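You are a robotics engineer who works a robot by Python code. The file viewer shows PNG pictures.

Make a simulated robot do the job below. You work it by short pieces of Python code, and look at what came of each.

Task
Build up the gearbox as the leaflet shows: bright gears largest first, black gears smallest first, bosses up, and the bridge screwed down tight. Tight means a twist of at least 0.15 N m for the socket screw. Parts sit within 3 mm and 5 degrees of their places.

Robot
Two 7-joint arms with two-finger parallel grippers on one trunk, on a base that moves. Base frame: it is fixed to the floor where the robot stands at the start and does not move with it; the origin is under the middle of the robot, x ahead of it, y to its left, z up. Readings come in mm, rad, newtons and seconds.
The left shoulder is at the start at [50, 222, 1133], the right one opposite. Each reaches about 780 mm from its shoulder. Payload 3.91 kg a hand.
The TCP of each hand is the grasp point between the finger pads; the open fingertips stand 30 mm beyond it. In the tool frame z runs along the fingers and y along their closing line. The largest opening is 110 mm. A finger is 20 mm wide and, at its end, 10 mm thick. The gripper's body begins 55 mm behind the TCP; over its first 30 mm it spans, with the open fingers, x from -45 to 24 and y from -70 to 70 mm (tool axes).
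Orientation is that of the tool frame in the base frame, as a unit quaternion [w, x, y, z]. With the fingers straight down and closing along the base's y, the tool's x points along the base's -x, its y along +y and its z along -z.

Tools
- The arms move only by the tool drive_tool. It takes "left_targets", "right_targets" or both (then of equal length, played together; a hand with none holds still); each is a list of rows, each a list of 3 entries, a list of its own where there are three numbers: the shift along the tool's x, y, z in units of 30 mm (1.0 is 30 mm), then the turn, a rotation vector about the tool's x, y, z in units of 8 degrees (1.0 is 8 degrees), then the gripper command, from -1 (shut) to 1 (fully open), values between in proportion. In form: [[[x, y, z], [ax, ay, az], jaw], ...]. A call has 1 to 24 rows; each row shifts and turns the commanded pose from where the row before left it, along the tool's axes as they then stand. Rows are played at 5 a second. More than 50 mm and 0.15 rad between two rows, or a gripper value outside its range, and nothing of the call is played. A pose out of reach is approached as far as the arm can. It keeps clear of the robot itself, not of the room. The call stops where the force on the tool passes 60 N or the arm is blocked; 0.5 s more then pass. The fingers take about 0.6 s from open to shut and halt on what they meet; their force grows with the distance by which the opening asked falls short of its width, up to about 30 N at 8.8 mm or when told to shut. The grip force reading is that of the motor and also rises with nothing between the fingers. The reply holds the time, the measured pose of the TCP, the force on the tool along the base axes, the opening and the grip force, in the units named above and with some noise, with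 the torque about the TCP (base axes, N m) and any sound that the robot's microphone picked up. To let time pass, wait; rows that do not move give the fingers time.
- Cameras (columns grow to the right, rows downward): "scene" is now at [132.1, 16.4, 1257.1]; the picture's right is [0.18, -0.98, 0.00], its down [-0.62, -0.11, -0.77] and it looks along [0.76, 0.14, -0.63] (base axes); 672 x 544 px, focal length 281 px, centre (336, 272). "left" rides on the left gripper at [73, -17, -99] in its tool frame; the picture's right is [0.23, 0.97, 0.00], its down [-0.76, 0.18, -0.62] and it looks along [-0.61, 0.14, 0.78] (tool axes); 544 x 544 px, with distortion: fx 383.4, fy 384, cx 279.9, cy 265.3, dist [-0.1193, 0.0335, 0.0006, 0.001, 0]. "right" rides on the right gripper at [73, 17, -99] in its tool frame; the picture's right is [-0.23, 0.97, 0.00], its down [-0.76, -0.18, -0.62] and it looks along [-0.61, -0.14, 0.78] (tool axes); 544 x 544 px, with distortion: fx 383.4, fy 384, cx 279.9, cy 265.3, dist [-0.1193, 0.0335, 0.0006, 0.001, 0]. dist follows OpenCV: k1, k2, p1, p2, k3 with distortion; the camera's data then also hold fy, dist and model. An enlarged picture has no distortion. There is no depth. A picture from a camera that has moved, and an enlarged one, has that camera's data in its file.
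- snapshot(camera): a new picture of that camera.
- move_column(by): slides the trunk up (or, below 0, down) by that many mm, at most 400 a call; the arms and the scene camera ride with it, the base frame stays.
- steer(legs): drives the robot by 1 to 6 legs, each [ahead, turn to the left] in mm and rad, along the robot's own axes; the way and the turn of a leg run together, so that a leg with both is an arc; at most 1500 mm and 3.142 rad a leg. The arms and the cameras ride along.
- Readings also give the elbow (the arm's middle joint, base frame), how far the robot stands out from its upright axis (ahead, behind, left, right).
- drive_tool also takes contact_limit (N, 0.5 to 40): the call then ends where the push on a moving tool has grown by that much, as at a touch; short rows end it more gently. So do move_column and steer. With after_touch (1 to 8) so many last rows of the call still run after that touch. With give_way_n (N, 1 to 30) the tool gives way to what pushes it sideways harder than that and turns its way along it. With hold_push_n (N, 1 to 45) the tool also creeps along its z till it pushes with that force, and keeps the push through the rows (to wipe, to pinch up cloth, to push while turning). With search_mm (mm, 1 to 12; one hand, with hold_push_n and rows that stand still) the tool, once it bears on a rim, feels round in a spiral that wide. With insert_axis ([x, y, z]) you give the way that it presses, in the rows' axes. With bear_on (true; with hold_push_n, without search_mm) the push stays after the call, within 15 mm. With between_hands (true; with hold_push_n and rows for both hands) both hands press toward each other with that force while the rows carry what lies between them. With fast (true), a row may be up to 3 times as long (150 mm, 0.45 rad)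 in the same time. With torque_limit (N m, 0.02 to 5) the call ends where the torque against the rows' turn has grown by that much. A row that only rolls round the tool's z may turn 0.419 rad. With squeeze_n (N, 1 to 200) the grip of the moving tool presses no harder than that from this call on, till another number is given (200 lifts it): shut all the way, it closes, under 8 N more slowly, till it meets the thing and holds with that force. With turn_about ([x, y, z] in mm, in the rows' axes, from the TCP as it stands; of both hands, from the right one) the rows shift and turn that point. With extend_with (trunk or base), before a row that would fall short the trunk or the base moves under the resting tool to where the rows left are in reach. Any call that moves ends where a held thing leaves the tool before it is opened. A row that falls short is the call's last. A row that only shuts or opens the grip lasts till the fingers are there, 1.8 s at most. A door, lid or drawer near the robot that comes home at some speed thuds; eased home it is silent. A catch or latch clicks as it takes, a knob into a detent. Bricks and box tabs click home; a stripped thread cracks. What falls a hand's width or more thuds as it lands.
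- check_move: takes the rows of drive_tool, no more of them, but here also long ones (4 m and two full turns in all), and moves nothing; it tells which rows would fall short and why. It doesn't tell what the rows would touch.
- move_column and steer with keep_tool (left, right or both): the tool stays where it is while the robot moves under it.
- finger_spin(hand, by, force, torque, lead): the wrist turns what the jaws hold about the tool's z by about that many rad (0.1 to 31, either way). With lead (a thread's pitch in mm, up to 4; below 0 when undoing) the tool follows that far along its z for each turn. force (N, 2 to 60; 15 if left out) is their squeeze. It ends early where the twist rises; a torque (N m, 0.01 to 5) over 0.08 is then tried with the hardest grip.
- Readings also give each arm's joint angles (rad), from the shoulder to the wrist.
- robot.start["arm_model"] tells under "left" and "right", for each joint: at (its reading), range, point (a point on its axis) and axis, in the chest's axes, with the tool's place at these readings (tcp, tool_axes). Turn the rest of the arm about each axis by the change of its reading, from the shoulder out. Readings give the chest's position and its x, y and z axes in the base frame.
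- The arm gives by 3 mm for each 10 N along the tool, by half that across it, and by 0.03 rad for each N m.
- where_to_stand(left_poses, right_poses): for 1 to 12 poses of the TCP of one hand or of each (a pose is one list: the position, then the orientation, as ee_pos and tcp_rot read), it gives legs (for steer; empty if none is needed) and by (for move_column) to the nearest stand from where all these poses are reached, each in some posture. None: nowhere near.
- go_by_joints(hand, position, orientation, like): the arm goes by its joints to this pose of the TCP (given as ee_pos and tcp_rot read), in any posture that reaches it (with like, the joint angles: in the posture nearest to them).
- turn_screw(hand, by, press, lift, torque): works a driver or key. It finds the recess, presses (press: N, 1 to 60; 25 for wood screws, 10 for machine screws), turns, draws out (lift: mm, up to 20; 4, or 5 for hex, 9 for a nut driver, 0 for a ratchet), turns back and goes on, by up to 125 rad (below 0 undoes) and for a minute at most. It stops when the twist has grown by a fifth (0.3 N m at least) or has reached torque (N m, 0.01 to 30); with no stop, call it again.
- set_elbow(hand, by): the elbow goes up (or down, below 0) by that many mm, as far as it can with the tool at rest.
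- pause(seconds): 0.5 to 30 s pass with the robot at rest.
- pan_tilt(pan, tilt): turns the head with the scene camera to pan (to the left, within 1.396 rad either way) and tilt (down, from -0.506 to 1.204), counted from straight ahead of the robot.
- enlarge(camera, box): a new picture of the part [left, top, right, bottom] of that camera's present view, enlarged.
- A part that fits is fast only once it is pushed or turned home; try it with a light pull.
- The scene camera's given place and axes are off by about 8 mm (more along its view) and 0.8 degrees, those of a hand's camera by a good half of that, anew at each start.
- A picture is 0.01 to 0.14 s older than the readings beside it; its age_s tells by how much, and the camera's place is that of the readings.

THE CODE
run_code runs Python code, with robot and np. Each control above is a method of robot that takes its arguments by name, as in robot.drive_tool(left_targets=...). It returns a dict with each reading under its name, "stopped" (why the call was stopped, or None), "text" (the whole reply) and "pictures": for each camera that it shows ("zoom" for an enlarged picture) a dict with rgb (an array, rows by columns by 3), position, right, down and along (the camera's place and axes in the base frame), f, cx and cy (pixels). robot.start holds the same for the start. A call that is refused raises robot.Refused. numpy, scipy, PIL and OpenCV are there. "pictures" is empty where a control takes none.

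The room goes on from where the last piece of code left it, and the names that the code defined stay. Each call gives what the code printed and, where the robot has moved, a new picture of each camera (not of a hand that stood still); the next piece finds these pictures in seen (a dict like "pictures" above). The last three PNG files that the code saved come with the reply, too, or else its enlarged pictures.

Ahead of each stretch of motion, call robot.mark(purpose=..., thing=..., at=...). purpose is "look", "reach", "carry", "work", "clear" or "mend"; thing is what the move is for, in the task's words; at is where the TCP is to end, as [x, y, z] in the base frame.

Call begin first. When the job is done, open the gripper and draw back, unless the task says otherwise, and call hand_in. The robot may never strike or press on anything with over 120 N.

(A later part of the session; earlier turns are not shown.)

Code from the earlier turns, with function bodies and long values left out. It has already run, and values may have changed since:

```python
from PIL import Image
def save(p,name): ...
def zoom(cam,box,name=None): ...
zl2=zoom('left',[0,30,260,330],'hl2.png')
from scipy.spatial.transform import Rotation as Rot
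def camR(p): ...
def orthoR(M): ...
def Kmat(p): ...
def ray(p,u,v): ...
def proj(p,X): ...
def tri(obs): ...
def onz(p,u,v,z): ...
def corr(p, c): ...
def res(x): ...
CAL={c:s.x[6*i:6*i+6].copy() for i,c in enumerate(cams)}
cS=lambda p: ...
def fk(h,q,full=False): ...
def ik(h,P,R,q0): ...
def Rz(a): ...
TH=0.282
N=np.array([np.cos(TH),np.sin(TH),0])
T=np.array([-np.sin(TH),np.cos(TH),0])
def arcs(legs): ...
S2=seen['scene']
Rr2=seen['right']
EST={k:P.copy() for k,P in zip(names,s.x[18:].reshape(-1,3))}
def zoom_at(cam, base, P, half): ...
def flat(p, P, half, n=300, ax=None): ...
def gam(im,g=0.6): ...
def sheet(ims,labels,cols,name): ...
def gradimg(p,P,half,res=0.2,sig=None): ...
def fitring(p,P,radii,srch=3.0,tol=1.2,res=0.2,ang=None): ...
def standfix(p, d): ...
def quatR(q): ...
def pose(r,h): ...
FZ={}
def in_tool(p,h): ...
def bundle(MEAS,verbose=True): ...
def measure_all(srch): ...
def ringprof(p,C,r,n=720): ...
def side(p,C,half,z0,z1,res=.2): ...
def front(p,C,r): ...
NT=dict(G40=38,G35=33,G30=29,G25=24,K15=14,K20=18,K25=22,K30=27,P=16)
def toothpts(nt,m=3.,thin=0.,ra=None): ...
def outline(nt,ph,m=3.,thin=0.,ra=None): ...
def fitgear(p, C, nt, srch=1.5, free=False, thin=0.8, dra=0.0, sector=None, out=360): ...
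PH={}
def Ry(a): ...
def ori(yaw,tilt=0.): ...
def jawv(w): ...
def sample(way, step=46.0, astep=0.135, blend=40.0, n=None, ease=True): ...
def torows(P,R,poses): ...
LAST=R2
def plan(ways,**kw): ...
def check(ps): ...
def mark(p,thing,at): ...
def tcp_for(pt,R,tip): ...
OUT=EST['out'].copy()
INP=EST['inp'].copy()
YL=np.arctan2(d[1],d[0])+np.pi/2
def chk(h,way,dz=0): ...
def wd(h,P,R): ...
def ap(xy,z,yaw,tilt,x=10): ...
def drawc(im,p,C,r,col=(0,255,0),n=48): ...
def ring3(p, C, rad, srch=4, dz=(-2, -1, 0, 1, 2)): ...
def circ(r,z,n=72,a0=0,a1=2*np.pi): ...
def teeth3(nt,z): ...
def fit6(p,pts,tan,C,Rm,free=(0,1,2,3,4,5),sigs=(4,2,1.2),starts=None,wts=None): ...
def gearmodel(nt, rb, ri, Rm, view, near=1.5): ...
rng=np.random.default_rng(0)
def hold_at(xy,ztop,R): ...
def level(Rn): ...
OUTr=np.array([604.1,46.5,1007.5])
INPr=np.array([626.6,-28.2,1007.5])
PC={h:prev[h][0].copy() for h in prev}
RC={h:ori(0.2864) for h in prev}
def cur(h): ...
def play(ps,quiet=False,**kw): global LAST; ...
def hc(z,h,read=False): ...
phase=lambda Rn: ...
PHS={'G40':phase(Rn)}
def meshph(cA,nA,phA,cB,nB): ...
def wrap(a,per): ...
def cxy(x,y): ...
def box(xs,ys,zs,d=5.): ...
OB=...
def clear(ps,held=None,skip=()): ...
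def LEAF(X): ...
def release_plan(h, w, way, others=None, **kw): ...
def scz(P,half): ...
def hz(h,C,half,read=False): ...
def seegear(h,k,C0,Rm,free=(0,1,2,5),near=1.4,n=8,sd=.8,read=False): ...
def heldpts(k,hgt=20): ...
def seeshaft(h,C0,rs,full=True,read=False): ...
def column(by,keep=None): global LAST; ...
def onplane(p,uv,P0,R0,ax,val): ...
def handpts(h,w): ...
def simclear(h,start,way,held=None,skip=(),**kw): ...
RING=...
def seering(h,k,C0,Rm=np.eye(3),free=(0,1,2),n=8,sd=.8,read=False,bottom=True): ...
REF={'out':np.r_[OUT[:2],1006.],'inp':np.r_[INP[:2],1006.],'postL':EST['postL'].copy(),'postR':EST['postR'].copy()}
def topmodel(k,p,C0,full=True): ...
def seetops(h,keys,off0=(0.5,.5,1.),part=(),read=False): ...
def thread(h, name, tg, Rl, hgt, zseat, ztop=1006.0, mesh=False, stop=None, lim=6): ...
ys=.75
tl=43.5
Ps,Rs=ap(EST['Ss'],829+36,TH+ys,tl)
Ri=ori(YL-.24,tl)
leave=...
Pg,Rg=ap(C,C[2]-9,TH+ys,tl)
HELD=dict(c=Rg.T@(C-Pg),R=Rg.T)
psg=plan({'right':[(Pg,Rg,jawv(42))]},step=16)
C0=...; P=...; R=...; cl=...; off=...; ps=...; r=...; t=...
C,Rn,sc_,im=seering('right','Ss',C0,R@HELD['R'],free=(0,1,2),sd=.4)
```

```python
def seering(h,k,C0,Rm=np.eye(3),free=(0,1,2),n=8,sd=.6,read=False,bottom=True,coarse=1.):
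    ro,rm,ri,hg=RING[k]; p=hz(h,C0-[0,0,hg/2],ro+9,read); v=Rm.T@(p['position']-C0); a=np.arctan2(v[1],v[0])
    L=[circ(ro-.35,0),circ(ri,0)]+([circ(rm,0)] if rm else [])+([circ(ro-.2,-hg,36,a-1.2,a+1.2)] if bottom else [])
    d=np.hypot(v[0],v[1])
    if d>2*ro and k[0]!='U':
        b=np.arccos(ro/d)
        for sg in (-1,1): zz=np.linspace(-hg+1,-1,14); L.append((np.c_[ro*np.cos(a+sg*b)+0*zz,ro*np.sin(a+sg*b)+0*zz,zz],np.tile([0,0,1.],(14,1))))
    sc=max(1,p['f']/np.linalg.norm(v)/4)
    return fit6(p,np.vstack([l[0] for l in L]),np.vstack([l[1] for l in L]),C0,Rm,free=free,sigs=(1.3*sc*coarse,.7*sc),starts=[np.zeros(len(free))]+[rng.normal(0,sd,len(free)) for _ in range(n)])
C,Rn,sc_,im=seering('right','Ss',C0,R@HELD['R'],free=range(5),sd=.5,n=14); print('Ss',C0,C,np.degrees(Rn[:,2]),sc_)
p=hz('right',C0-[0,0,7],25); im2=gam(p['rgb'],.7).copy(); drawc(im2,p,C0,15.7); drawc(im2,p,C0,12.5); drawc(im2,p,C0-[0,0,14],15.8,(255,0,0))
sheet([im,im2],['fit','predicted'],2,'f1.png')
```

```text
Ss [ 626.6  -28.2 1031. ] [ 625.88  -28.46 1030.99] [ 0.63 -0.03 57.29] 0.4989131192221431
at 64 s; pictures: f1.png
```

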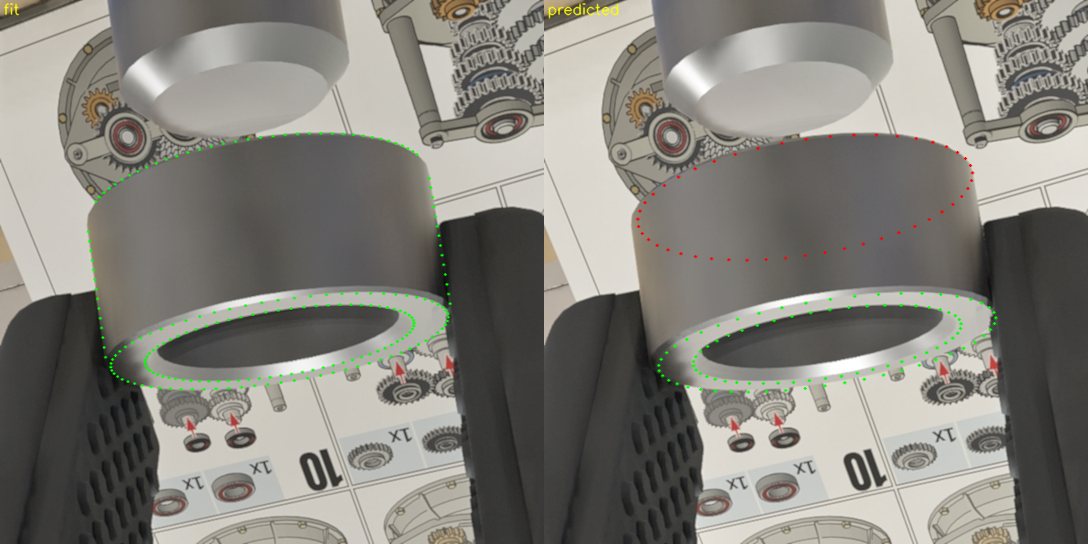

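```python
HELD['c']=R.T@((C+C0)/2-P)
ok=thread('right','small sleeve',(REF['inp']+off)[:2],Ri,14,906.5+off[2],1006+off[2]); print(ok)
```

```text
right 3 rows t 64.9 pos [ 614.1  -28.8 1030.5] err [ 0.8   0.67 -1.07] rot [ 0.16 -0.18 -0.01] F [1.8, 1.7, 0.2] M [0.07, -0.04, 0.03] w 30.8 30.0 elbow [665.0, -244.2, 1256.4]
right 6 rows t 66.6 pos [613.2 -29.5 930.9] err [-0.1  -0.03  0.33] rot [ 0.26 -0.18  0.03] F [2.3, 1.7, 0.5] M [0.02, -0.09, 0.0] w 30.8 30.6 elbow [660.8, -225.8, 1196.1]
right 2 rows t 67.8 pos [614.  -27.6 926.2] err [0.7  1.87 2.13] rot [ 0.15 -0.08 -0.01] F [-0.4, 0.6, 0.7] M [-0.01, 0.0, 0.0] w 30.8 30.0 elbow [661.4, -222.7, 1192.9]
STOPPED stopped in row 2 (right hand): the force on the tool changed by as much as was asked; the commanded pose now lies on the row's line, as far along as the tool got
["stopped in row 2 (right hand): the force on the tool changed by as much as was asked; the commanded pose now lies on the row's line, as far along as the tool got"]
top at 906.5 seat 907.4166408485663
True
at 68 s; pictures: scene, right
```

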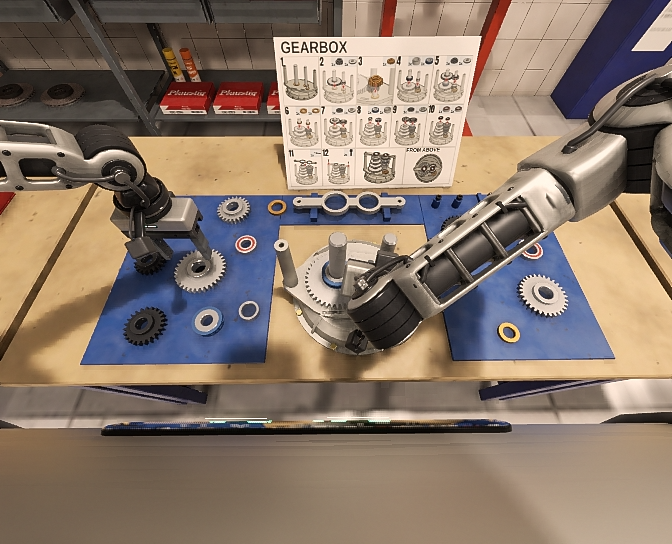

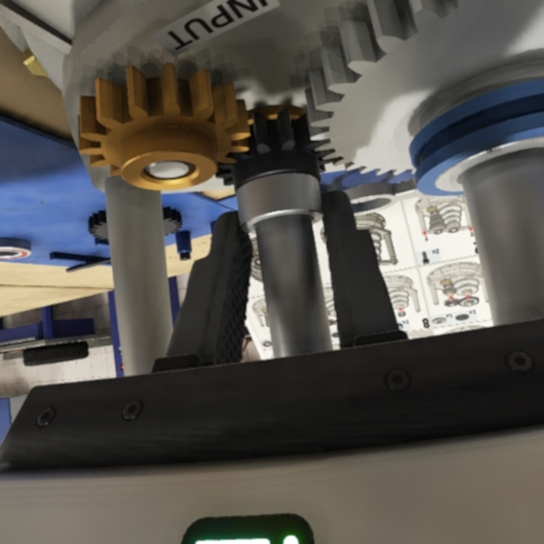

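```python
OB['Ss']=(*INP[:2],16,907); P,R,_=cur('right')
C,Rn,sc_,im=seegear('left','G35',EST['G35']+[0,0,1],Rz(PH['G35']),near=3.1); print('G35',C,C-EST['G35'],np.degrees(phase(Rn)),sc_)
Image.fromarray(im).save('f1.png')
def vp(xy,z,yaw): return ap(xy,z,yaw,0,0)
Pg,Rg=vp(C,C[2]-6,TH); HELD=dict(c=Rg.T@(C-Pg),R=Rg.T@Rn); OB.pop('G35')
yw=TH+.5; Pw,Rw=vp(EST['Wr'],825+42,yw)
leave=[(P+[0,0,122],R,jawv(44)),(*ap(cxy(375,-210),1022,YL,18,4),jawv(52)),(*vp(cxy(300,-330),940,yw-.1),jawv(56)),(Pw,Rw,jawv(56))]
ps,cl=release_plan('right',44,leave,others={'left':[(Pg,Rg,jawv(60))]},blend=[14,60,40]); t=check(ps); print(cl,t,[round(wd('right',a,b)) for a,b,_ in ps['right']])
```

```text
G35 [568.86 332.33 841.81] [ 0.8   0.32 -0.82] 6.77869166361575 0.5817333880219511
{'right': [(('finger', 'inp'), 5.6), (('finger', 'Ss'), 5.8), (('body', 'inp'), 8.0), (('body', 'out'), 9.1), (('finger', 'UL'), 13.3)], 'left': [(('finger', 'K20'), 35.7), (('finger', 'Bs'), 45.8), (('finger', 'Us'), 75.4), (('finger', 'K25'), 78.4), (('body', 'K20'), 80.6)]} every row is in reach [289, 277, 257, 241, 229, 229, 239, 252, 259, 265, 276, 281, 285, 288]
at 68 s; pictures: scene, f1.png
```

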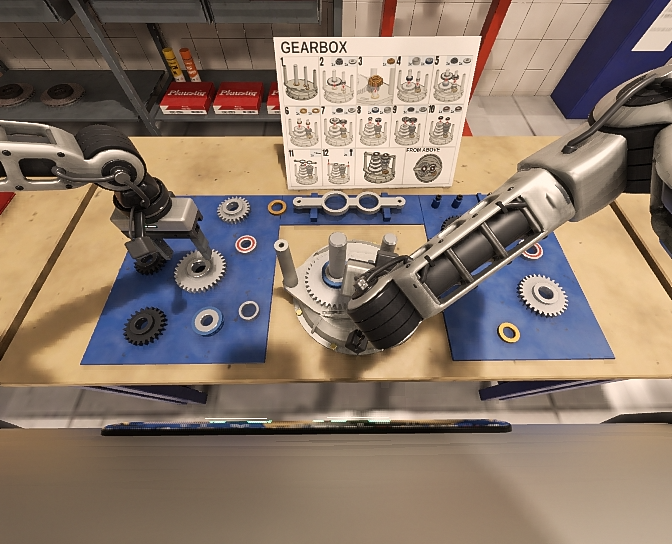

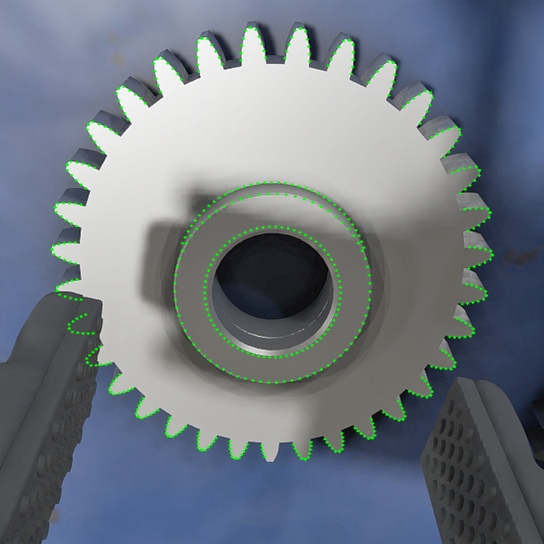

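```python
ps['left']+=[(Pg,Rg,-1.)]; ps['right']+=[ps['right'][-1]]
mark('reach','second bright gear',Pg); r=play(ps)
def carry(h,k,name,C,dest,Rd,hgt,via=(),yawmid=None,zt=1006.,hover=8,clr=1022):
    P,R,_=cur(h); d=np.r_[np.array(dest[:2])-C[:2],0]; L=np.linalg.norm(d); d/=L
    Rm=lambda f:R@Rot.from_rotvec(f*Rot.from_matrix(R.T@Rd).as_rotvec()).as_matrix()
    way=[(*hold_at(C,C[2]+55,R),-1)]+[(*hold_at(v[:2],v[2],Rm(.55)),-1) for v in (via or [np.r_[(C+d*max(0,L-215))[:2],clr+hgt+2]])]+[(*hold_at(np.array(dest[:2])-12*d[:2],clr+hgt,Rd),-1),(*hold_at(dest,zt+hgt+hover,Rd),-1)]
    ps=plan({h:way},blend=[35]+[55]*(len(way)-3)+[10]); cl=clear(ps,{h:heldpts(k,hgt)}); t=check(ps); print(cl,t)
    if 'every row' in t and cl[h][0][1]>4:
        mark('carry',name,way[-1][0]); play(ps); return True
    return False
if 43<r['left_gripper_width']<47 and carry('left','G35','second bright gear',C,OUTr,ori(YL),20):
    P,R,_=cur('left'); C0=P+R@HELD['c']
    C,Rn,sc_,im=seegear('left','G35',C0,R@HELD['R'],free=range(6),sd=.3,near=1.5,n=4); print('G35',C0,C,'axis',np.degrees(Rn[:,2]))
    Image.fromarray(im).save('f1.png')
```

```text
right 15 rows t 72.2 pos [ 608.3 -289.1  896.4] err [-0.73  0.29 -0.6 ] rot [ 0.51 -0.04 -0.24] F [0.1, 0.3, -0.6] M [0.04, -0.01, 0.04] w 55.7 0.0 elbow [489.6, -509.2, 1231.2]
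left 15 rows t 72.2 pos [568.3 333.7 868.1] err [-0.56  1.37  2.29] rot [0.16 0.49 0.17] F [0.4, -0.4, -0.2] M [0.03, 0.04, 0.02] w 45.8 30.0 elbow [368.5, 456.8, 1226.6]
{'left': [(('held', 'out'), 14.4), (('held', 'inp'), 16.9), (('finger', 'out'), 22.3), (('held', 'postL'), 30.1), (('held', 'Bs'), 30.3)]} every row is in reach
left 11 rows t 75.0 pos [ 605.8   45.5 1058. ] err [ 1.7 -1.   0. ] rot [ 0.16  0.49 -0.1 ] F [-0.8, -0.4, -6.6] M [-0.04, 0.01, 0.01] w 45.8 29.8 elbow [501.7, 304.0, 1313.8]
G35 [ 604.1   46.5 1034. ] [ 603.94   46.6  1032.92] axis [-0.16  0.36 57.29]
at 75 s; pictures: scene, right, left, f1.png
```

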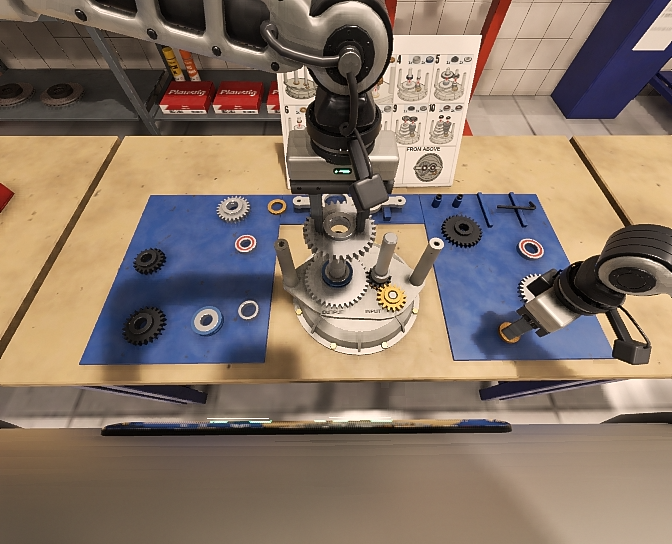

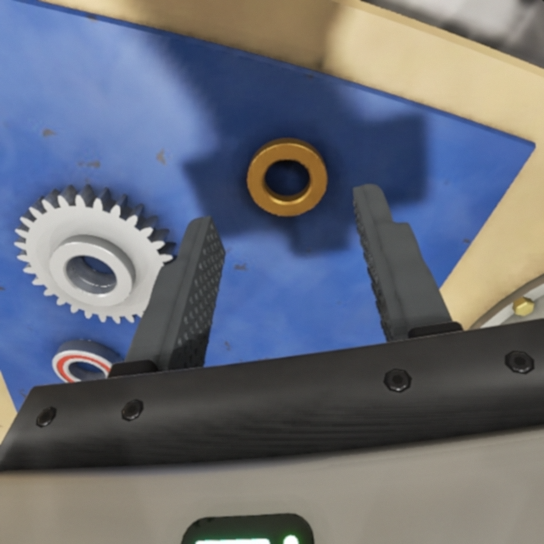

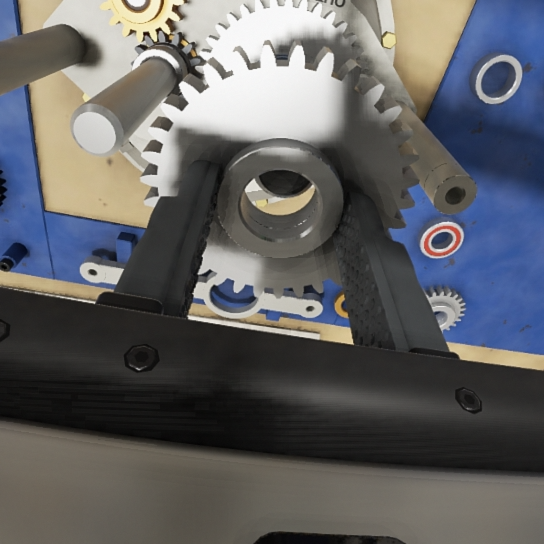

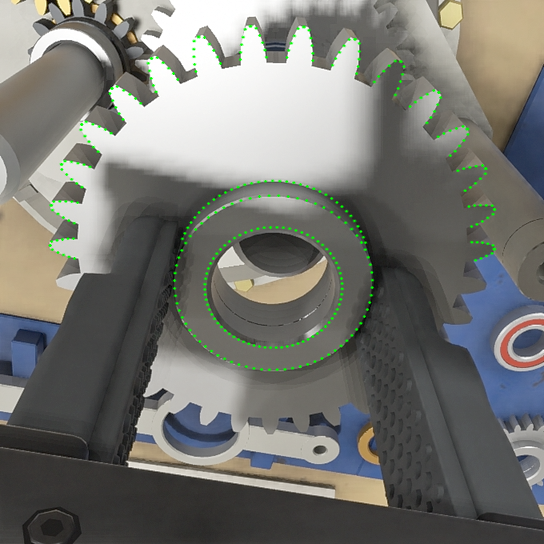

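```python
def nudge(h,g=.35):
    P,R=pose(LAST,h); PC[h]=PC[h]+g*(P-PC[h]); RC[h]=Rot.from_rotvec(g*Rot.from_matrix(R@RC[h].T).as_rotvec()).as_matrix()@RC[h]
HELD=dict(c=R.T@(C-P),R=R.T@Rn)
nudge('left',.6); P,R,_=cur('left')
off,ims=seetops('left',['inp','postL'],(1,0,0)); print(off,HELD['c'])
sheet(ims,['inp','postL'],2,'f1.png')
Rl=level(R@HELD['R'])@R
palm=1006+off[2]+55-HELD['c'][2]*1-55-0  # not used
zmin=1006+off[2]-(55+HELD['c'][2])+1.2; print('top when the palm is 1.2 mm over the shaft',zmin,'seat',926.5+off[2])
if np.linalg.norm(off[:2])<3:
    ok=thread('left','second bright gear',(REF['out']+off)[:2],Rl,20,926.5+off[2],1006+off[2]); print(ok)
```

```text
inp [-1.63  1.3   1.45] 0.463
  postL [-0.99 -0.09  2.25] 0.423
[-0.9   1.05  0.59] [ 0.13  0.14 25.08]
top when the palm is 1.2 mm over the shaft 927.709273762924 seat 927.0930148030501
left 3 rows t 76.1 pos [ 603.4   47.3 1042.3] err [ 0.88  0.35 -0.38] rot [-0.13 -0.12 -0.04] F [-0.6, -1.0, -5.6] M [-0.05, 0.0, 0.03] w 45.8 30.0 elbow [505.9, 305.6, 1309.6]
left 5 rows t 77.4 pos [602.8  47.4 956.6] err [0.28 0.45 0.92] rot [-0.11 -0.24 -0.04] F [-0.6, -1.0, -6.2] M [-0.08, -0.01, 0.03] w 45.8 29.2 elbow [517.1, 297.4, 1261.7]
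left 2 rows t 78.6 pos [603.5  46.9 953.3] err [ 0.98 -0.05  4.12] rot [-0.02 -0.11 -0.04] F [-0.1, -0.3, -5.4] M [-0.06, 0.04, 0.02] w 45.8 29.7 elbow [519.1, 297.0, 1257.9]
STOPPED stopped in row 2 (left hand): the force on the tool changed by as much as was asked; the commanded pose now lies on the row's line, as far along as the tool got
["stopped in row 2 (left hand): the force on the tool changed by as much as was asked; the commanded pose now lies on the row's line, as far along as the tool got"]
top at 928.2 seat 927.0930148030501
True
at 79 s; pictures: scene, left, f1.png
```

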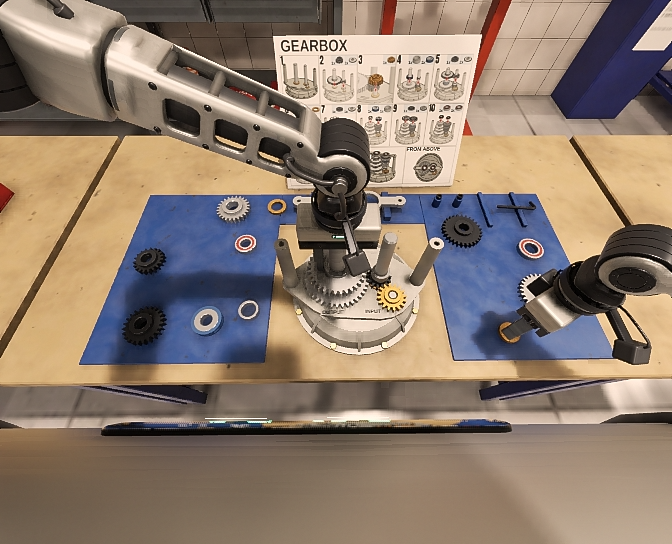

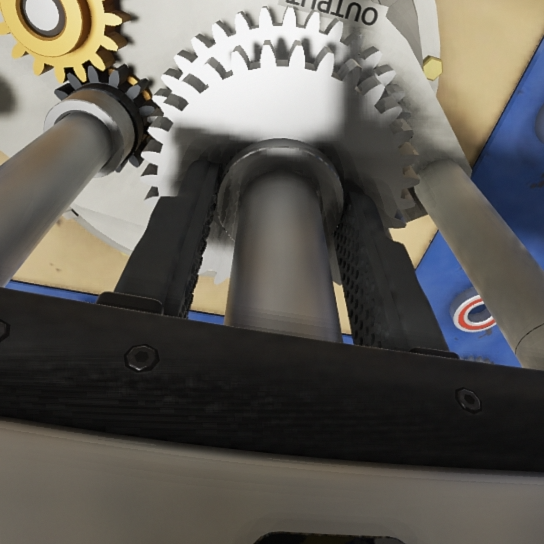

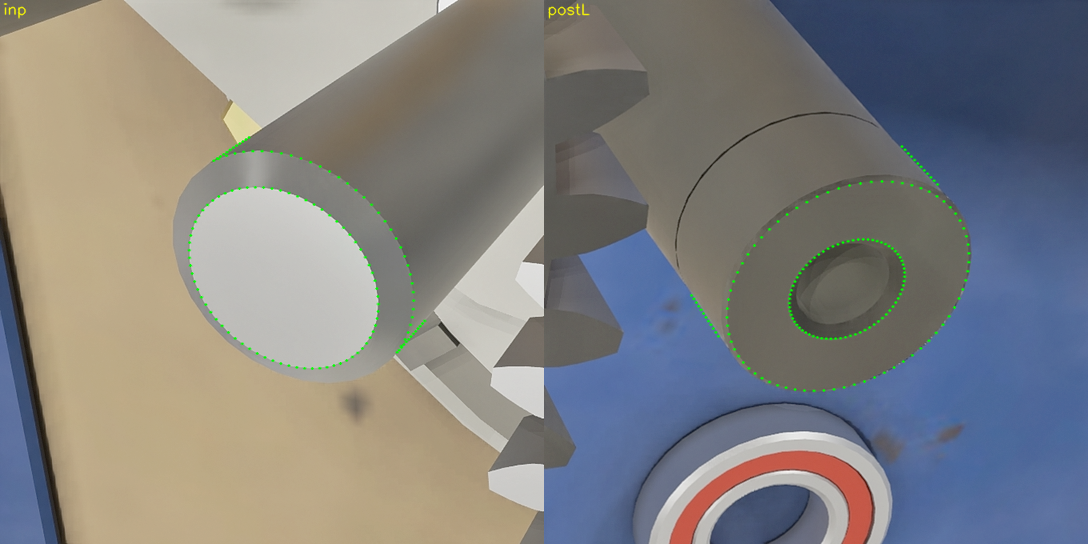

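```python
P,R,_=cur('left'); PHS['G35']=phase(R@HELD['R']); OB['G35']=(*OUT[:2],52.5,919.5); OB['G35b']=(*OUT[:2],23,927)
def leave_way(h,wopen,dest,zt,yaw,wpre,clr=1020,via=None):
    P,R,_=cur(h); Pd,Rd=vp(dest,zt,yaw); d=np.r_[(Pd-P)[:2],0]; L=np.linalg.norm(d); d/=L
    Rm=lambda f:R@Rot.from_rotvec(f*Rot.from_matrix(R.T@Rd).as_rotvec()).as_matrix()
    up=np.r_[P[:2],clr+30]; mid=up+d*min(L*.7,170) if via is None else np.r_[via,clr+30]
    return [(up,R,jawv(wopen)),(mid,Rm(.5),jawv((wopen+wpre)/2)),(Pd+[0,0,45],Rd,jawv(wpre)),(Pd,Rd,jawv(wpre))]
def go_leave(h,wopen,way,name,others=None,tail=None):
    ps,cl=release_plan(h,wopen,way,others=others,blend=[12,60,30]); 
    if tail:
        for g in ps: ps[g]=ps[g]+[tail.get(g,ps[g][-1])]
    t=check(ps); print(cl,t)
    if 'every row' in t and all(c[0][1]>1.5 for c in cl.values()):
        mark('reach',name,way[-1][0] if not tail else list(tail.values())[0][0]); r=play(ps)
        for g in ps:
            if not(tail and g in tail): nudge(g)
        return True
    return False
want=meshph(OUT,33,PHS['G35'],INP,19); dy=wrap(PH['K20']-want,2*np.pi/19); print(np.degrees(dy))
if go_leave('left',58,leave_way('left',58,EST['K20'],837+40,YL+dy,58),'second black gear'):
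    p=scz([*OUT[:2],918],60); Cg,ph,_,vis,sc_=fitgear(p,np.r_[OUT[:2],918.5],33,srch=2,out=544); print('G35',Cg,np.degrees(ph),np.degrees(PHS['G35']%(2*np.pi/33)),sc_)
    C,Rn,sc_,im=seegear('left','K20',EST['K20']+[0,0,1],Rz(PH['K20']),near=3.1,n=5); print('K20',C,C-EST['K20'],np.degrees(phase(Rn)),sc_)
    sheet([vis,im],['G35','K20'],2,'f1.png')
```

```text
-8.699526868274251
{'left': [(('finger', 'G35b'), 5.0), (('body', 'out'), 5.8), (('finger', 'out'), 8.1), (('finger', 'G35'), 8.7), (('body', 'inp'), 11.2)]} every row is in reach
left 15 rows t 82.3 pos [556.8 446.6 907.2] err [0.38 0.59 0.2 ] rot [ 0.01 -0.11  0.18] F [0.1, -0.2, 0.8] M [0.02, -0.02, -0.03] w 57.6 0.0 elbow [304.8, 478.0, 1237.1]
G35 [602.42  46.14 918.5 ] 7.2310986649917295 7.2984763077681425 0.5601199310165941
K20 [558.02 446.21 841.26] [ 1.6   0.2  -1.35] 5.456014556853052 0.405991050127993
at 82 s; pictures: scene, left, f1.png
```

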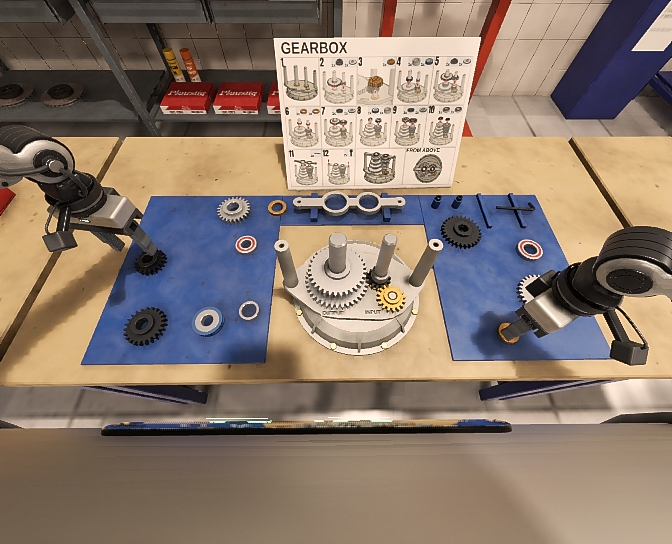

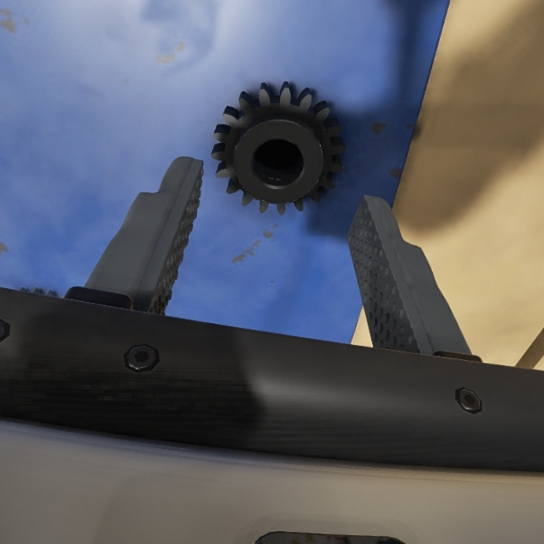

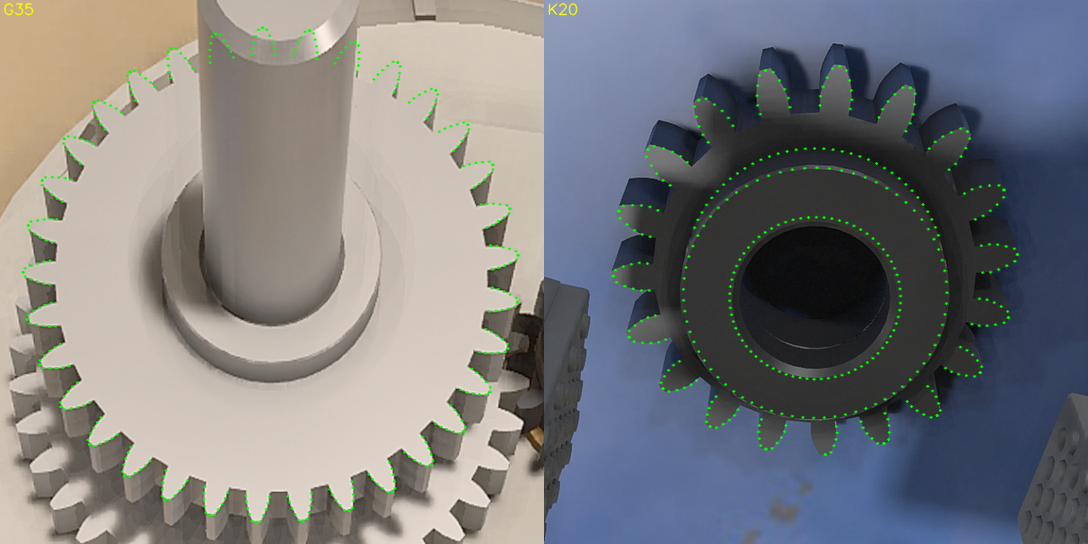

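```python
def ontoz(h,C,z):
    o=hc(seen[h],h)['position']; return o+(C-o)*(z-o[2])/(C[2]-o[2])
def pick(h,k,name,C,Rn,depth,yaw,wlo,whi,wpre):
    global HELD
    Pg,Rg=vp(C,C[2]-depth,yaw); HELD=dict(c=Rg.T@(C-Pg),R=Rg.T@Rn); OB.pop(k,None)
    psg=plan({h:[(Pg,Rg,jawv(wpre))]},step=18); cl=clear(psg); print(cl)
    if cl[h][0][1]<2: return False
    psg[h]+=[(Pg,Rg,-1.)]; mark('reach',name,Pg); r=play(psg); return wlo<r[h+'_gripper_width']<whi
def hover_fit(h,k,keys,part=()):
    global HELD
    nudge(h); P,R,_=cur(h); C0=P+R@HELD['c']
    if k in NT: C,Rn,sc_,im=seegear(h,k,C0,R@HELD['R'],free=range(6),sd=.3,near=1.5,n=4)
    else: C,Rn,sc_,im=seering(h,k,C0,R@HELD['R'],free=range(5),sd=.4,n=8)
    print(k,'off plan',C-C0,'axis',np.degrees(Rn[:,2]),round(sc_,3))
    off,ims=seetops(h,keys,(0,.5,.5),part); print('housing off',off)
    sheet([im]+ims,[k]+keys,len(keys)+1,'f1.png'); return P,R,C0,C,Rn,off
PHS['G35']=np.radians(7.25); want=meshph(OUT,33,PHS['G35'],INP,19); dy=wrap(phase(Rn)-want,2*np.pi/19)
C=ontoz('left',C,842)
if pick('left','K20','second black gear',C,Rn,5.6,YL+dy,37,41,54) and carry('left','K20','second black gear',C,INPr,ori(YL),20):
    P,R,C0,C,Rn,off=hover_fit('left','K20',['out','postR']); print('phase err',np.degrees(wrap(phase(Rn)-want,2*np.pi/19)))
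```

```text
{'left': [(('finger', 'K25'), 89.7), (('body', 'K25'), 108.1), (('cam', 'K25'), 112.8), (('finger', 'Us'), 132.9), (('finger', 'Bs'), 133.7)]}
left 5 rows t 84.1 pos [557.3 447.  866.6] err [-0.41  0.9   0.2 ] rot [ 0.12 -0.11 -0.06] F [0.5, 0.3, 0.1] M [0.08, 0.06, -0.01] w 39.3 29.8 elbow [318.8, 471.9, 1220.5]
{'left': [(('held', 'inp'), 13.5), (('held', 'out'), 14.4), (('finger', 'inp'), 22.6), (('held', 'postL'), 28.0), (('finger', 'out'), 28.7)]} every row is in reach
left 14 rows t 87.3 pos [ 626.9  -28.6 1057.1] err [ 0.3 -0.4 -1.3] rot [ 0.08  0.24 -0.34] F [-0.1, -1.0, -2.7] M [-0.01, 0.0, -0.01] w 39.3 30.5 elbow [524.8, 236.0, 1305.7]
K20 off plan [-0.52 -0.13 -0.27] axis [ 0.05 -1.51 57.28] 0.411
  out [-1.21  0.7   0.99] 0.471
  postR [-1.46  1.61  2.93] 0.582
housing off [-0.83  1.08  0.85]
phase err 0.2020725939544777
at 87 s; pictures: scene, left, f1.png
```

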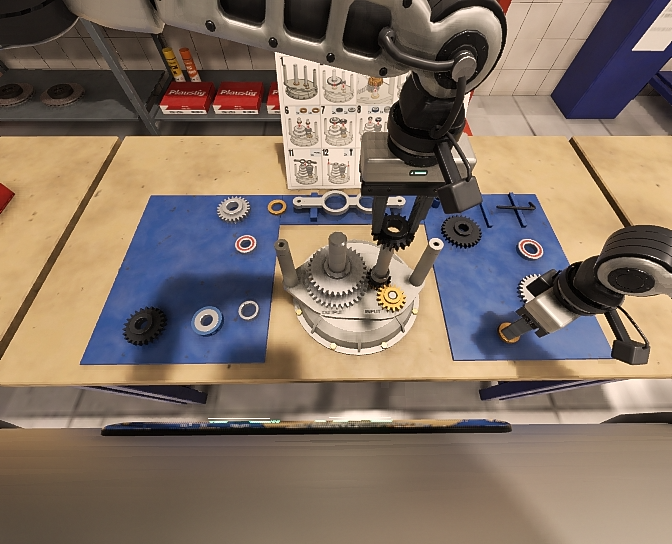

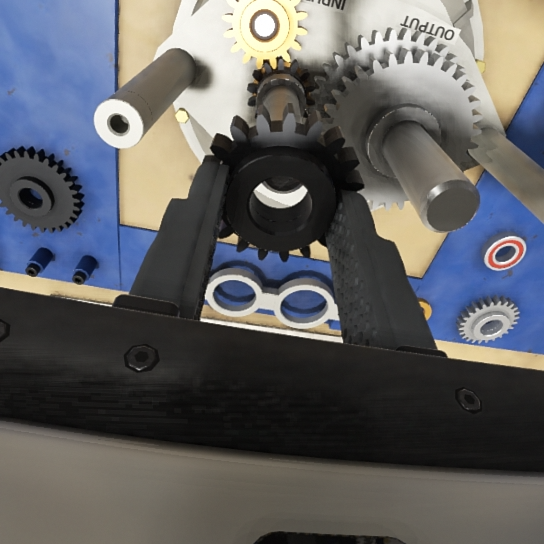

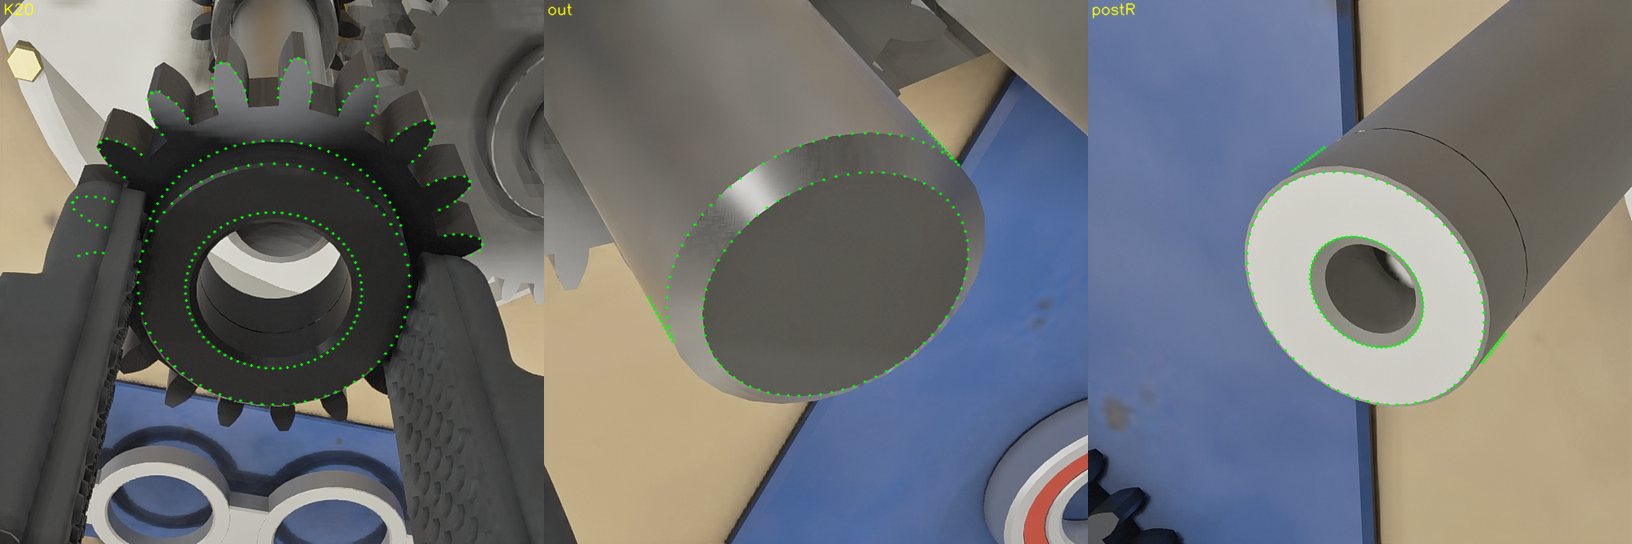

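```python
HELD['c']=R.T@((C+C0)/2-P)
Rl=Rz(-wrap(phase(Rn)-want,2*np.pi/19))@ori(np.arctan2(-R[1,0],-R[0,0]))
ok=thread('left','second black gear',(REF['inp']+off)[:2],Rl,20,926.5+off[2],1006+off[2],mesh=True); print(ok)
```

```text
left 3 rows t 88.3 pos [ 625.3  -27.6 1042.2] err [ 0.15 -0.16 -0.19] rot [-0.13  0.1  -0.02] F [-0.1, -1.9, -1.3] M [-0.04, -0.02, 0.02] w 39.3 29.8 elbow [527.3, 234.4, 1305.1]
left 5 rows t 89.7 pos [626.1 -27.3 967.6] err [ 0.95  0.14 -0.29] rot [-0.26  0.19 -0.02] F [1.5, -2.6, -0.7] M [-0.07, -0.03, 0.0] w 39.3 29.9 elbow [537.0, 227.4, 1262.0]
left 5 rows t 91.4 pos [625.1 -27.3 953.3] err [-0.05  0.14  4.41] rot [-0.02  0.11 -0.02] F [-0.7, -0.5, -1.4] M [0.0, 0.02, 0.01] w 39.3 29.8 elbow [537.1, 223.3, 1254.5]
STOPPED stopped in row 5 (left hand): the force on the tool changed by as much as was asked; the commanded pose now lies on the row's line, as far along as the tool got
["stopped in row 5 (left hand): the force on the tool changed by as much as was asked; the commanded pose now lies on the row's line, as far along as the tool got"]
top at 928.8 seat 927.3503852761082
True
at 91 s; pictures: scene, left
```

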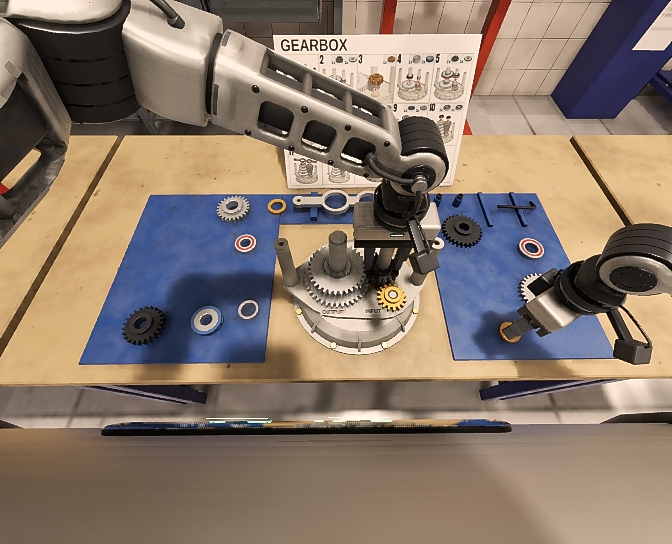

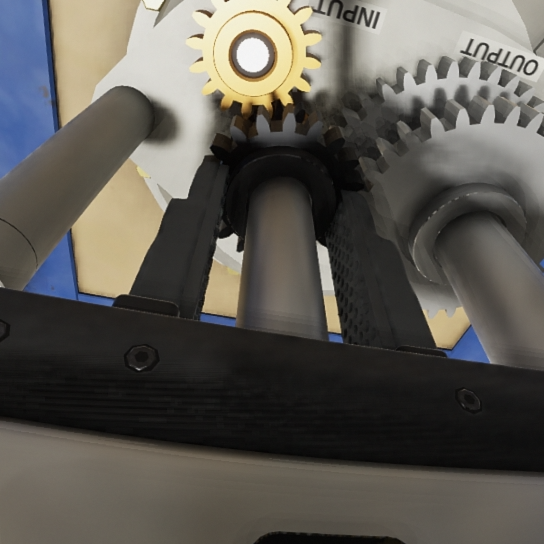

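```python
OB['K20']=(*INP[:2],31.5,919.5); OB['K20b']=(*INP[:2],20,927)
cl_=lambda z,h: corr(z,CAL[h])
hL=tri([(cl_(FZ['left',0],'left'),334,96),(cl_(zl2,'left'),396,465),(cl_(S2,'scene'),292.5,165.5)]); hR=tri([(cl_(Rr2,'right'),262,251),(cl_(S2,'scene'),412,163.5)]); print(hL,hR,np.linalg.norm(hL[0]-hR[0]),hL[0]@N,hL[0]@T,hR[0]@N,hR[0]@T)
for i,f in enumerate(np.linspace(0,1,20)): OB['br%d'%i]=(*(hL[0]+(hR[0]-hL[0])*f)[:2],12,hL[0][2]+1)
C,Rn,sc_,im=seering('right','Wr',EST['Wr']+[0,1,1],bottom=False); print('Wr',C,C-EST['Wr'],sc_); Image.fromarray(im).save('f1.png')
print(LAST['right_ee_pos'],PC['right'])
for yw_ in (.4,.6,.8):
    print(yw_,simclear('left',(*vp(EST['Wl'],865,TH+yw_),jawv(60)),[(*vp(EST['Wl'],825,TH+yw_),jawv(58))],skip=['Wl'])[1],chk('left',[w[:2] for w in leave_way('left',52,EST['Wl'],865,TH+yw_,60)]+[vp(EST['Wl'],825,TH+yw_)])[:100])
```

```text
(array([789.05, 192.56, 849.06]), [0.4, 1.7, 1.9]) (array([854.81, -36.24, 854.26]), [1.4, 1.4]) 238.12246153298327 811.4651928497475 -34.61453145126591 810.9649543674391 -272.6795506732251
Wr [ 608.24 -289.02  833.15] [-0.78  0.37  2.45] 0.39420078296439465
[608.3, -289.1, 896.3] [ 609.03 -289.39  897.  ]
0.4 [(('finger', 'br0'), -0.4), (('finger', 'br1'), 8.8), (('finger', 'G25'), 14.3), (('finger', 'br2'), 20.3), (('body', 'leaflet'), 25.8)] every row is in reach
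0.6 [(('finger', 'br0'), 9.0), (('finger', 'br1'), 16.6), (('finger', 'G25'), 17.4), (('body', 'leaflet'), 22.1), (('finger', 'leaflet'), 25.9)] every row is in reach
0.8 [(('body', 'leaflet'), 16.3), (('finger', 'br0'), 16.9), (('finger', 'leaflet'), 20.0), (('finger', 'G25'), 23.6), (('finger', 'br1'), 26.0)] every row is in reach
at 91 s; pictures: scene, f1.png
```

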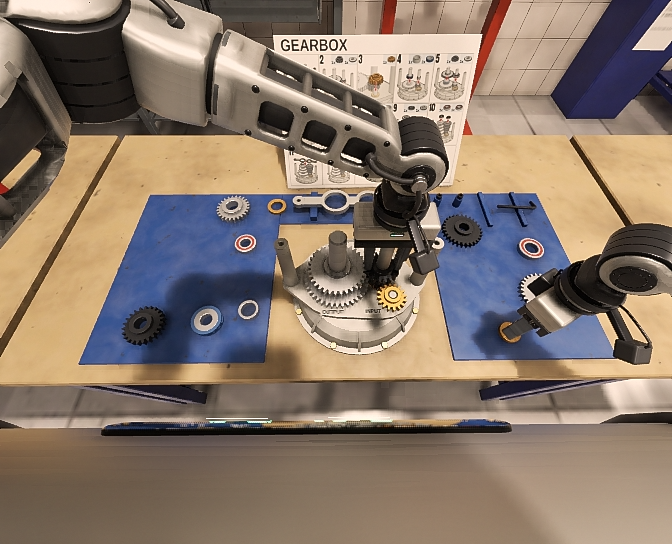

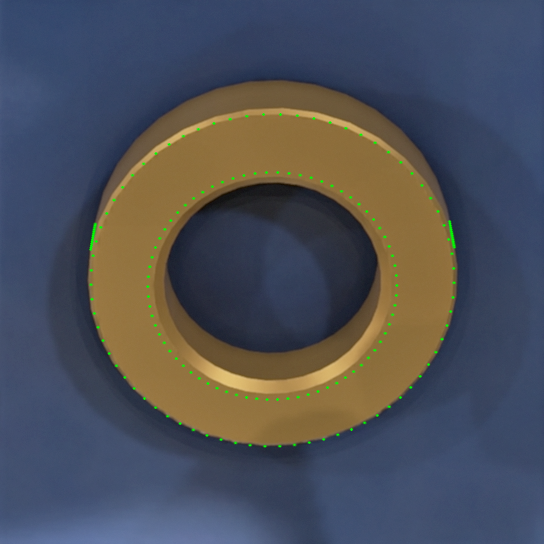

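```python
C=ontoz('right',C,832.6); Pg,Rg=vp(C,C[2]-6.2,yw); HR=dict(c=Rg.T@(C-Pg),R=Rg.T); Cw=C.copy(); OB.pop('Wr')
yl=TH+.7
ok=go_leave('left',52,leave_way('left',52,EST['Wl'],826+42,yl,60),'brass washers',others={'right':[(Pg,Rg,jawv(52))]},tail={'right':(Pg,Rg,-1.)})
if ok:
    C,Rn,sc_,im=seering('left','Wl',EST['Wl']+[0,.5,1],bottom=False); print('Wl',C,C-EST['Wl'],sc_)
    BRV=[hc(zoom('left',[0,60,300,330]),'left'),scz([822,78,850],140)]
    sheet([im,gam(BRV[0]['rgb'])],['Wl','bridge'],2,'f1.png')
```

```text
{'left': [(('finger', 'K20b'), 5.0), (('body', 'inp'), 6.1), (('body', 'out'), 7.9), (('finger', 'inp'), 8.5), (('finger', 'G35'), 9.1)], 'right': [(('finger', 'G30'), 26.8), (('body', 'G30'), 68.9), (('body', 'housing'), 124.2), (('body', 'postR'), 134.7), (('finger', 'housing'), 135.3)]} every row is in reach
left 14 rows t 95.5 pos [774.1 245.9 899.7] err [-1.52  0.98  1.7 ] rot [ 0.21 -0.15  0.1 ] F [0.7, 0.6, -0.4] M [-0.01, 0.02, 0.01] w 60.7 0.1 elbow [509.9, 308.0, 1191.3]
right 14 rows t 95.5 pos [ 608.9 -288.2  856. ] err [ 0.42  0.67 -0.4 ] rot [ 0.41 -0.08 -0.24] F [0.0, -1.1, 0.0] M [0.04, -0.01, 0.0] w 36.8 30.0 elbow [504.9, -499.9, 1214.6]
Wl [775.46 245.22 831.05] [-0.16  0.3   0.35] 0.3840537492595539
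at 96 s; pictures: scene, right, left, f1.png
```

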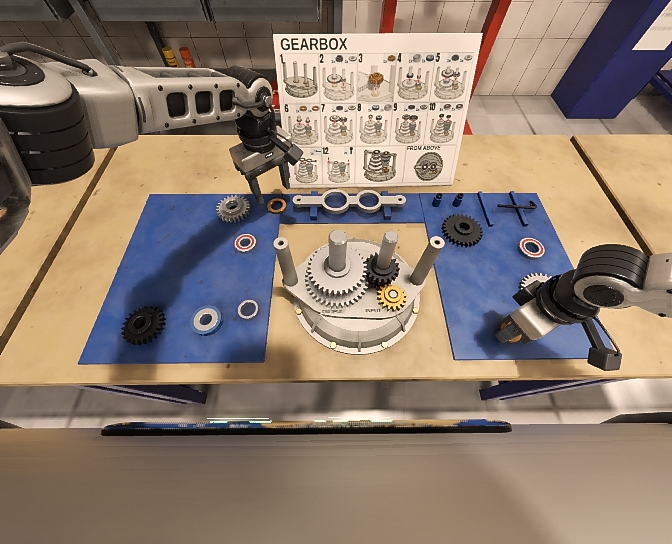

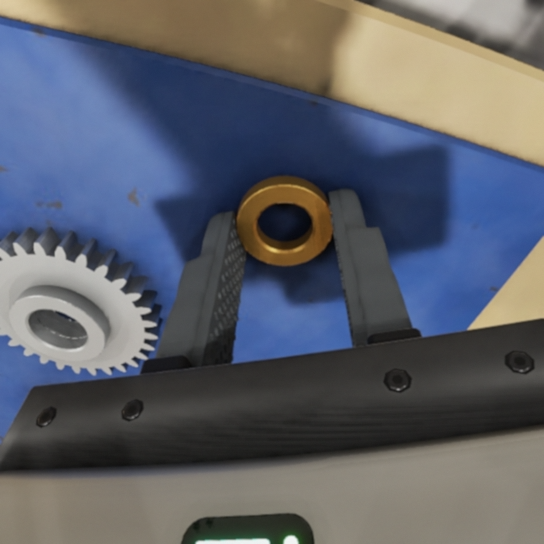

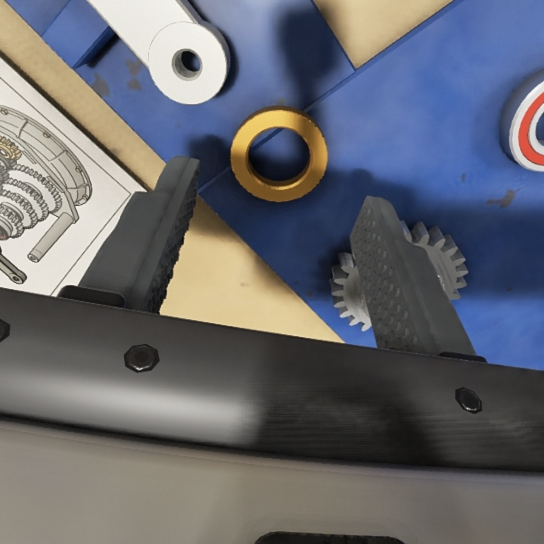

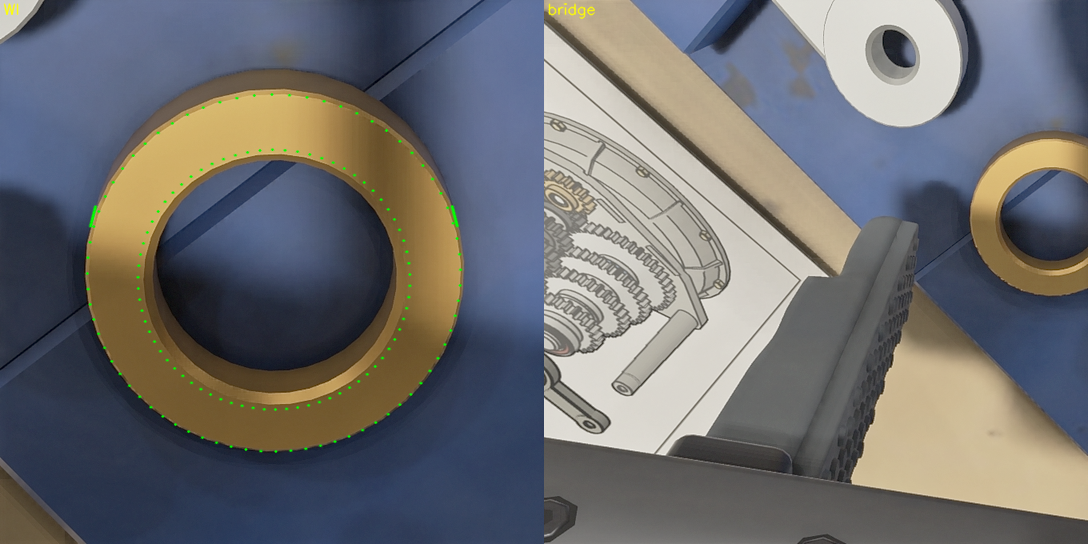

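```python
HH={'right':HR}
def carry_way(h,k,C,dest,Rd,hgt,via=(),zt=1006.,hover=8,clr=1022):
    global HELD
    HELD=HH[h]; P,R,_=cur(h); d=np.r_[np.array(dest[:2])-C[:2],0]; L=np.linalg.norm(d); d/=L
    Rm=lambda f:R@Rot.from_rotvec(f*Rot.from_matrix(R.T@Rd).as_rotvec()).as_matrix()
    return [(*hold_at(C,C[2]+55,R),-1)]+[(*hold_at(v[:2],v[2],Rm(.55)),-1) for v in (via or [np.r_[(C+d*max(0,L-200))[:2],clr+hgt+2]])]+[(*hold_at(np.array(dest[:2])-12*d[:2],clr+hgt,Rd),-1),(*hold_at(dest,zt+hgt+hover,Rd),-1)]
def grip_way(h,k,C,Rn,depth,yaw,wpre):
    Pg,Rg=vp(C,C[2]-depth,yaw); HH[h]=dict(c=Rg.T@(C-Pg),R=Rg.T@Rn); OB.pop(k,None); return [(Pg,Rg,jawv(wpre))]
def carry2(h,k,name,way,hgt,other=None):
    global HELD
    ps=plan({h:way},blend=[35]+[55]*(len(way)-3)+[10]); n=len(ps[h])
    if other:
        g,w=other; q=sample([cur(g)]+w,step=14); q=q+[(q[-1][0],q[-1][1],-1.)]*(n-len(q)); ps[g]=q
    HELD=HH[h]; chk_={a:[x for x in b if a==h or x[2]>-1] for a,b in ps.items()}; cl=clear(chk_,{h:heldpts(k,hgt)}); t=check(ps); print(cl,t)
    if 'every row' in t and cl[h][0][1]>4 and all(c[0][1]>2 for c in cl.values()):
        mark('carry',name,way[-1][0]); play(ps); return True
    return False
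Cl=ontoz('left',C,831.6)
gw=grip_way('left','Wl',Cl,np.eye(3),6.,yl,57)
way=carry_way('right','Wr',Cw,INPr,ori(YL+.25),8,via=[np.r_[cxy(305,-290),1030]])
if carry2('right','Wr','small brass washer',way,8,('left',gw)):
    P,R,C0,C,Rn,off=hover_fit('right','Wr',['out','postR'])
```

```text
{'right': [(('held', 'inp'), 9.6), (('finger', 'inp'), 11.1), (('held', 'postR'), 31.0), (('finger', 'postR'), 32.4), (('finger', 'out'), 34.1)], 'left': [(('finger', 'br0'), 13.0), (('body', 'leaflet'), 19.3), (('finger', 'G25'), 20.5), (('finger', 'br1'), 21.2), (('finger', 'leaflet'), 23.4)]} every row is in reach
right 11 rows t 98.2 pos [ 625.9  -28.  1046.3] err [-0.7  0.2  0.5] rot [ 0.28 -0.16 -0.36] F [0.0, 0.1, -1.4] M [-0.02, 0.02, 0.01] w 36.8 30.4 elbow [654.2, -312.2, 1267.6]
left 11 rows t 98.2 pos [774.9 245.4 857. ] err [-0.48  0.4   1.4 ] rot [-0.25 -0.26  0.04] F [-0.6, -0.1, 5.3] M [0.0, -0.03, -0.03] w 42.4 29.6 elbow [513.7, 284.5, 1163.0]
Wr off plan [-0.35 -0.39 -0.9 ] axis [ 1.12  0.36 57.28] 0.425
  out [-0.55 -0.26  0.74] 0.438
  postR [-0.49  0.56  1.04] 0.419
housing off [-0.15  0.27  0.2 ]
at 98 s; pictures: scene, right, left, f1.png
```

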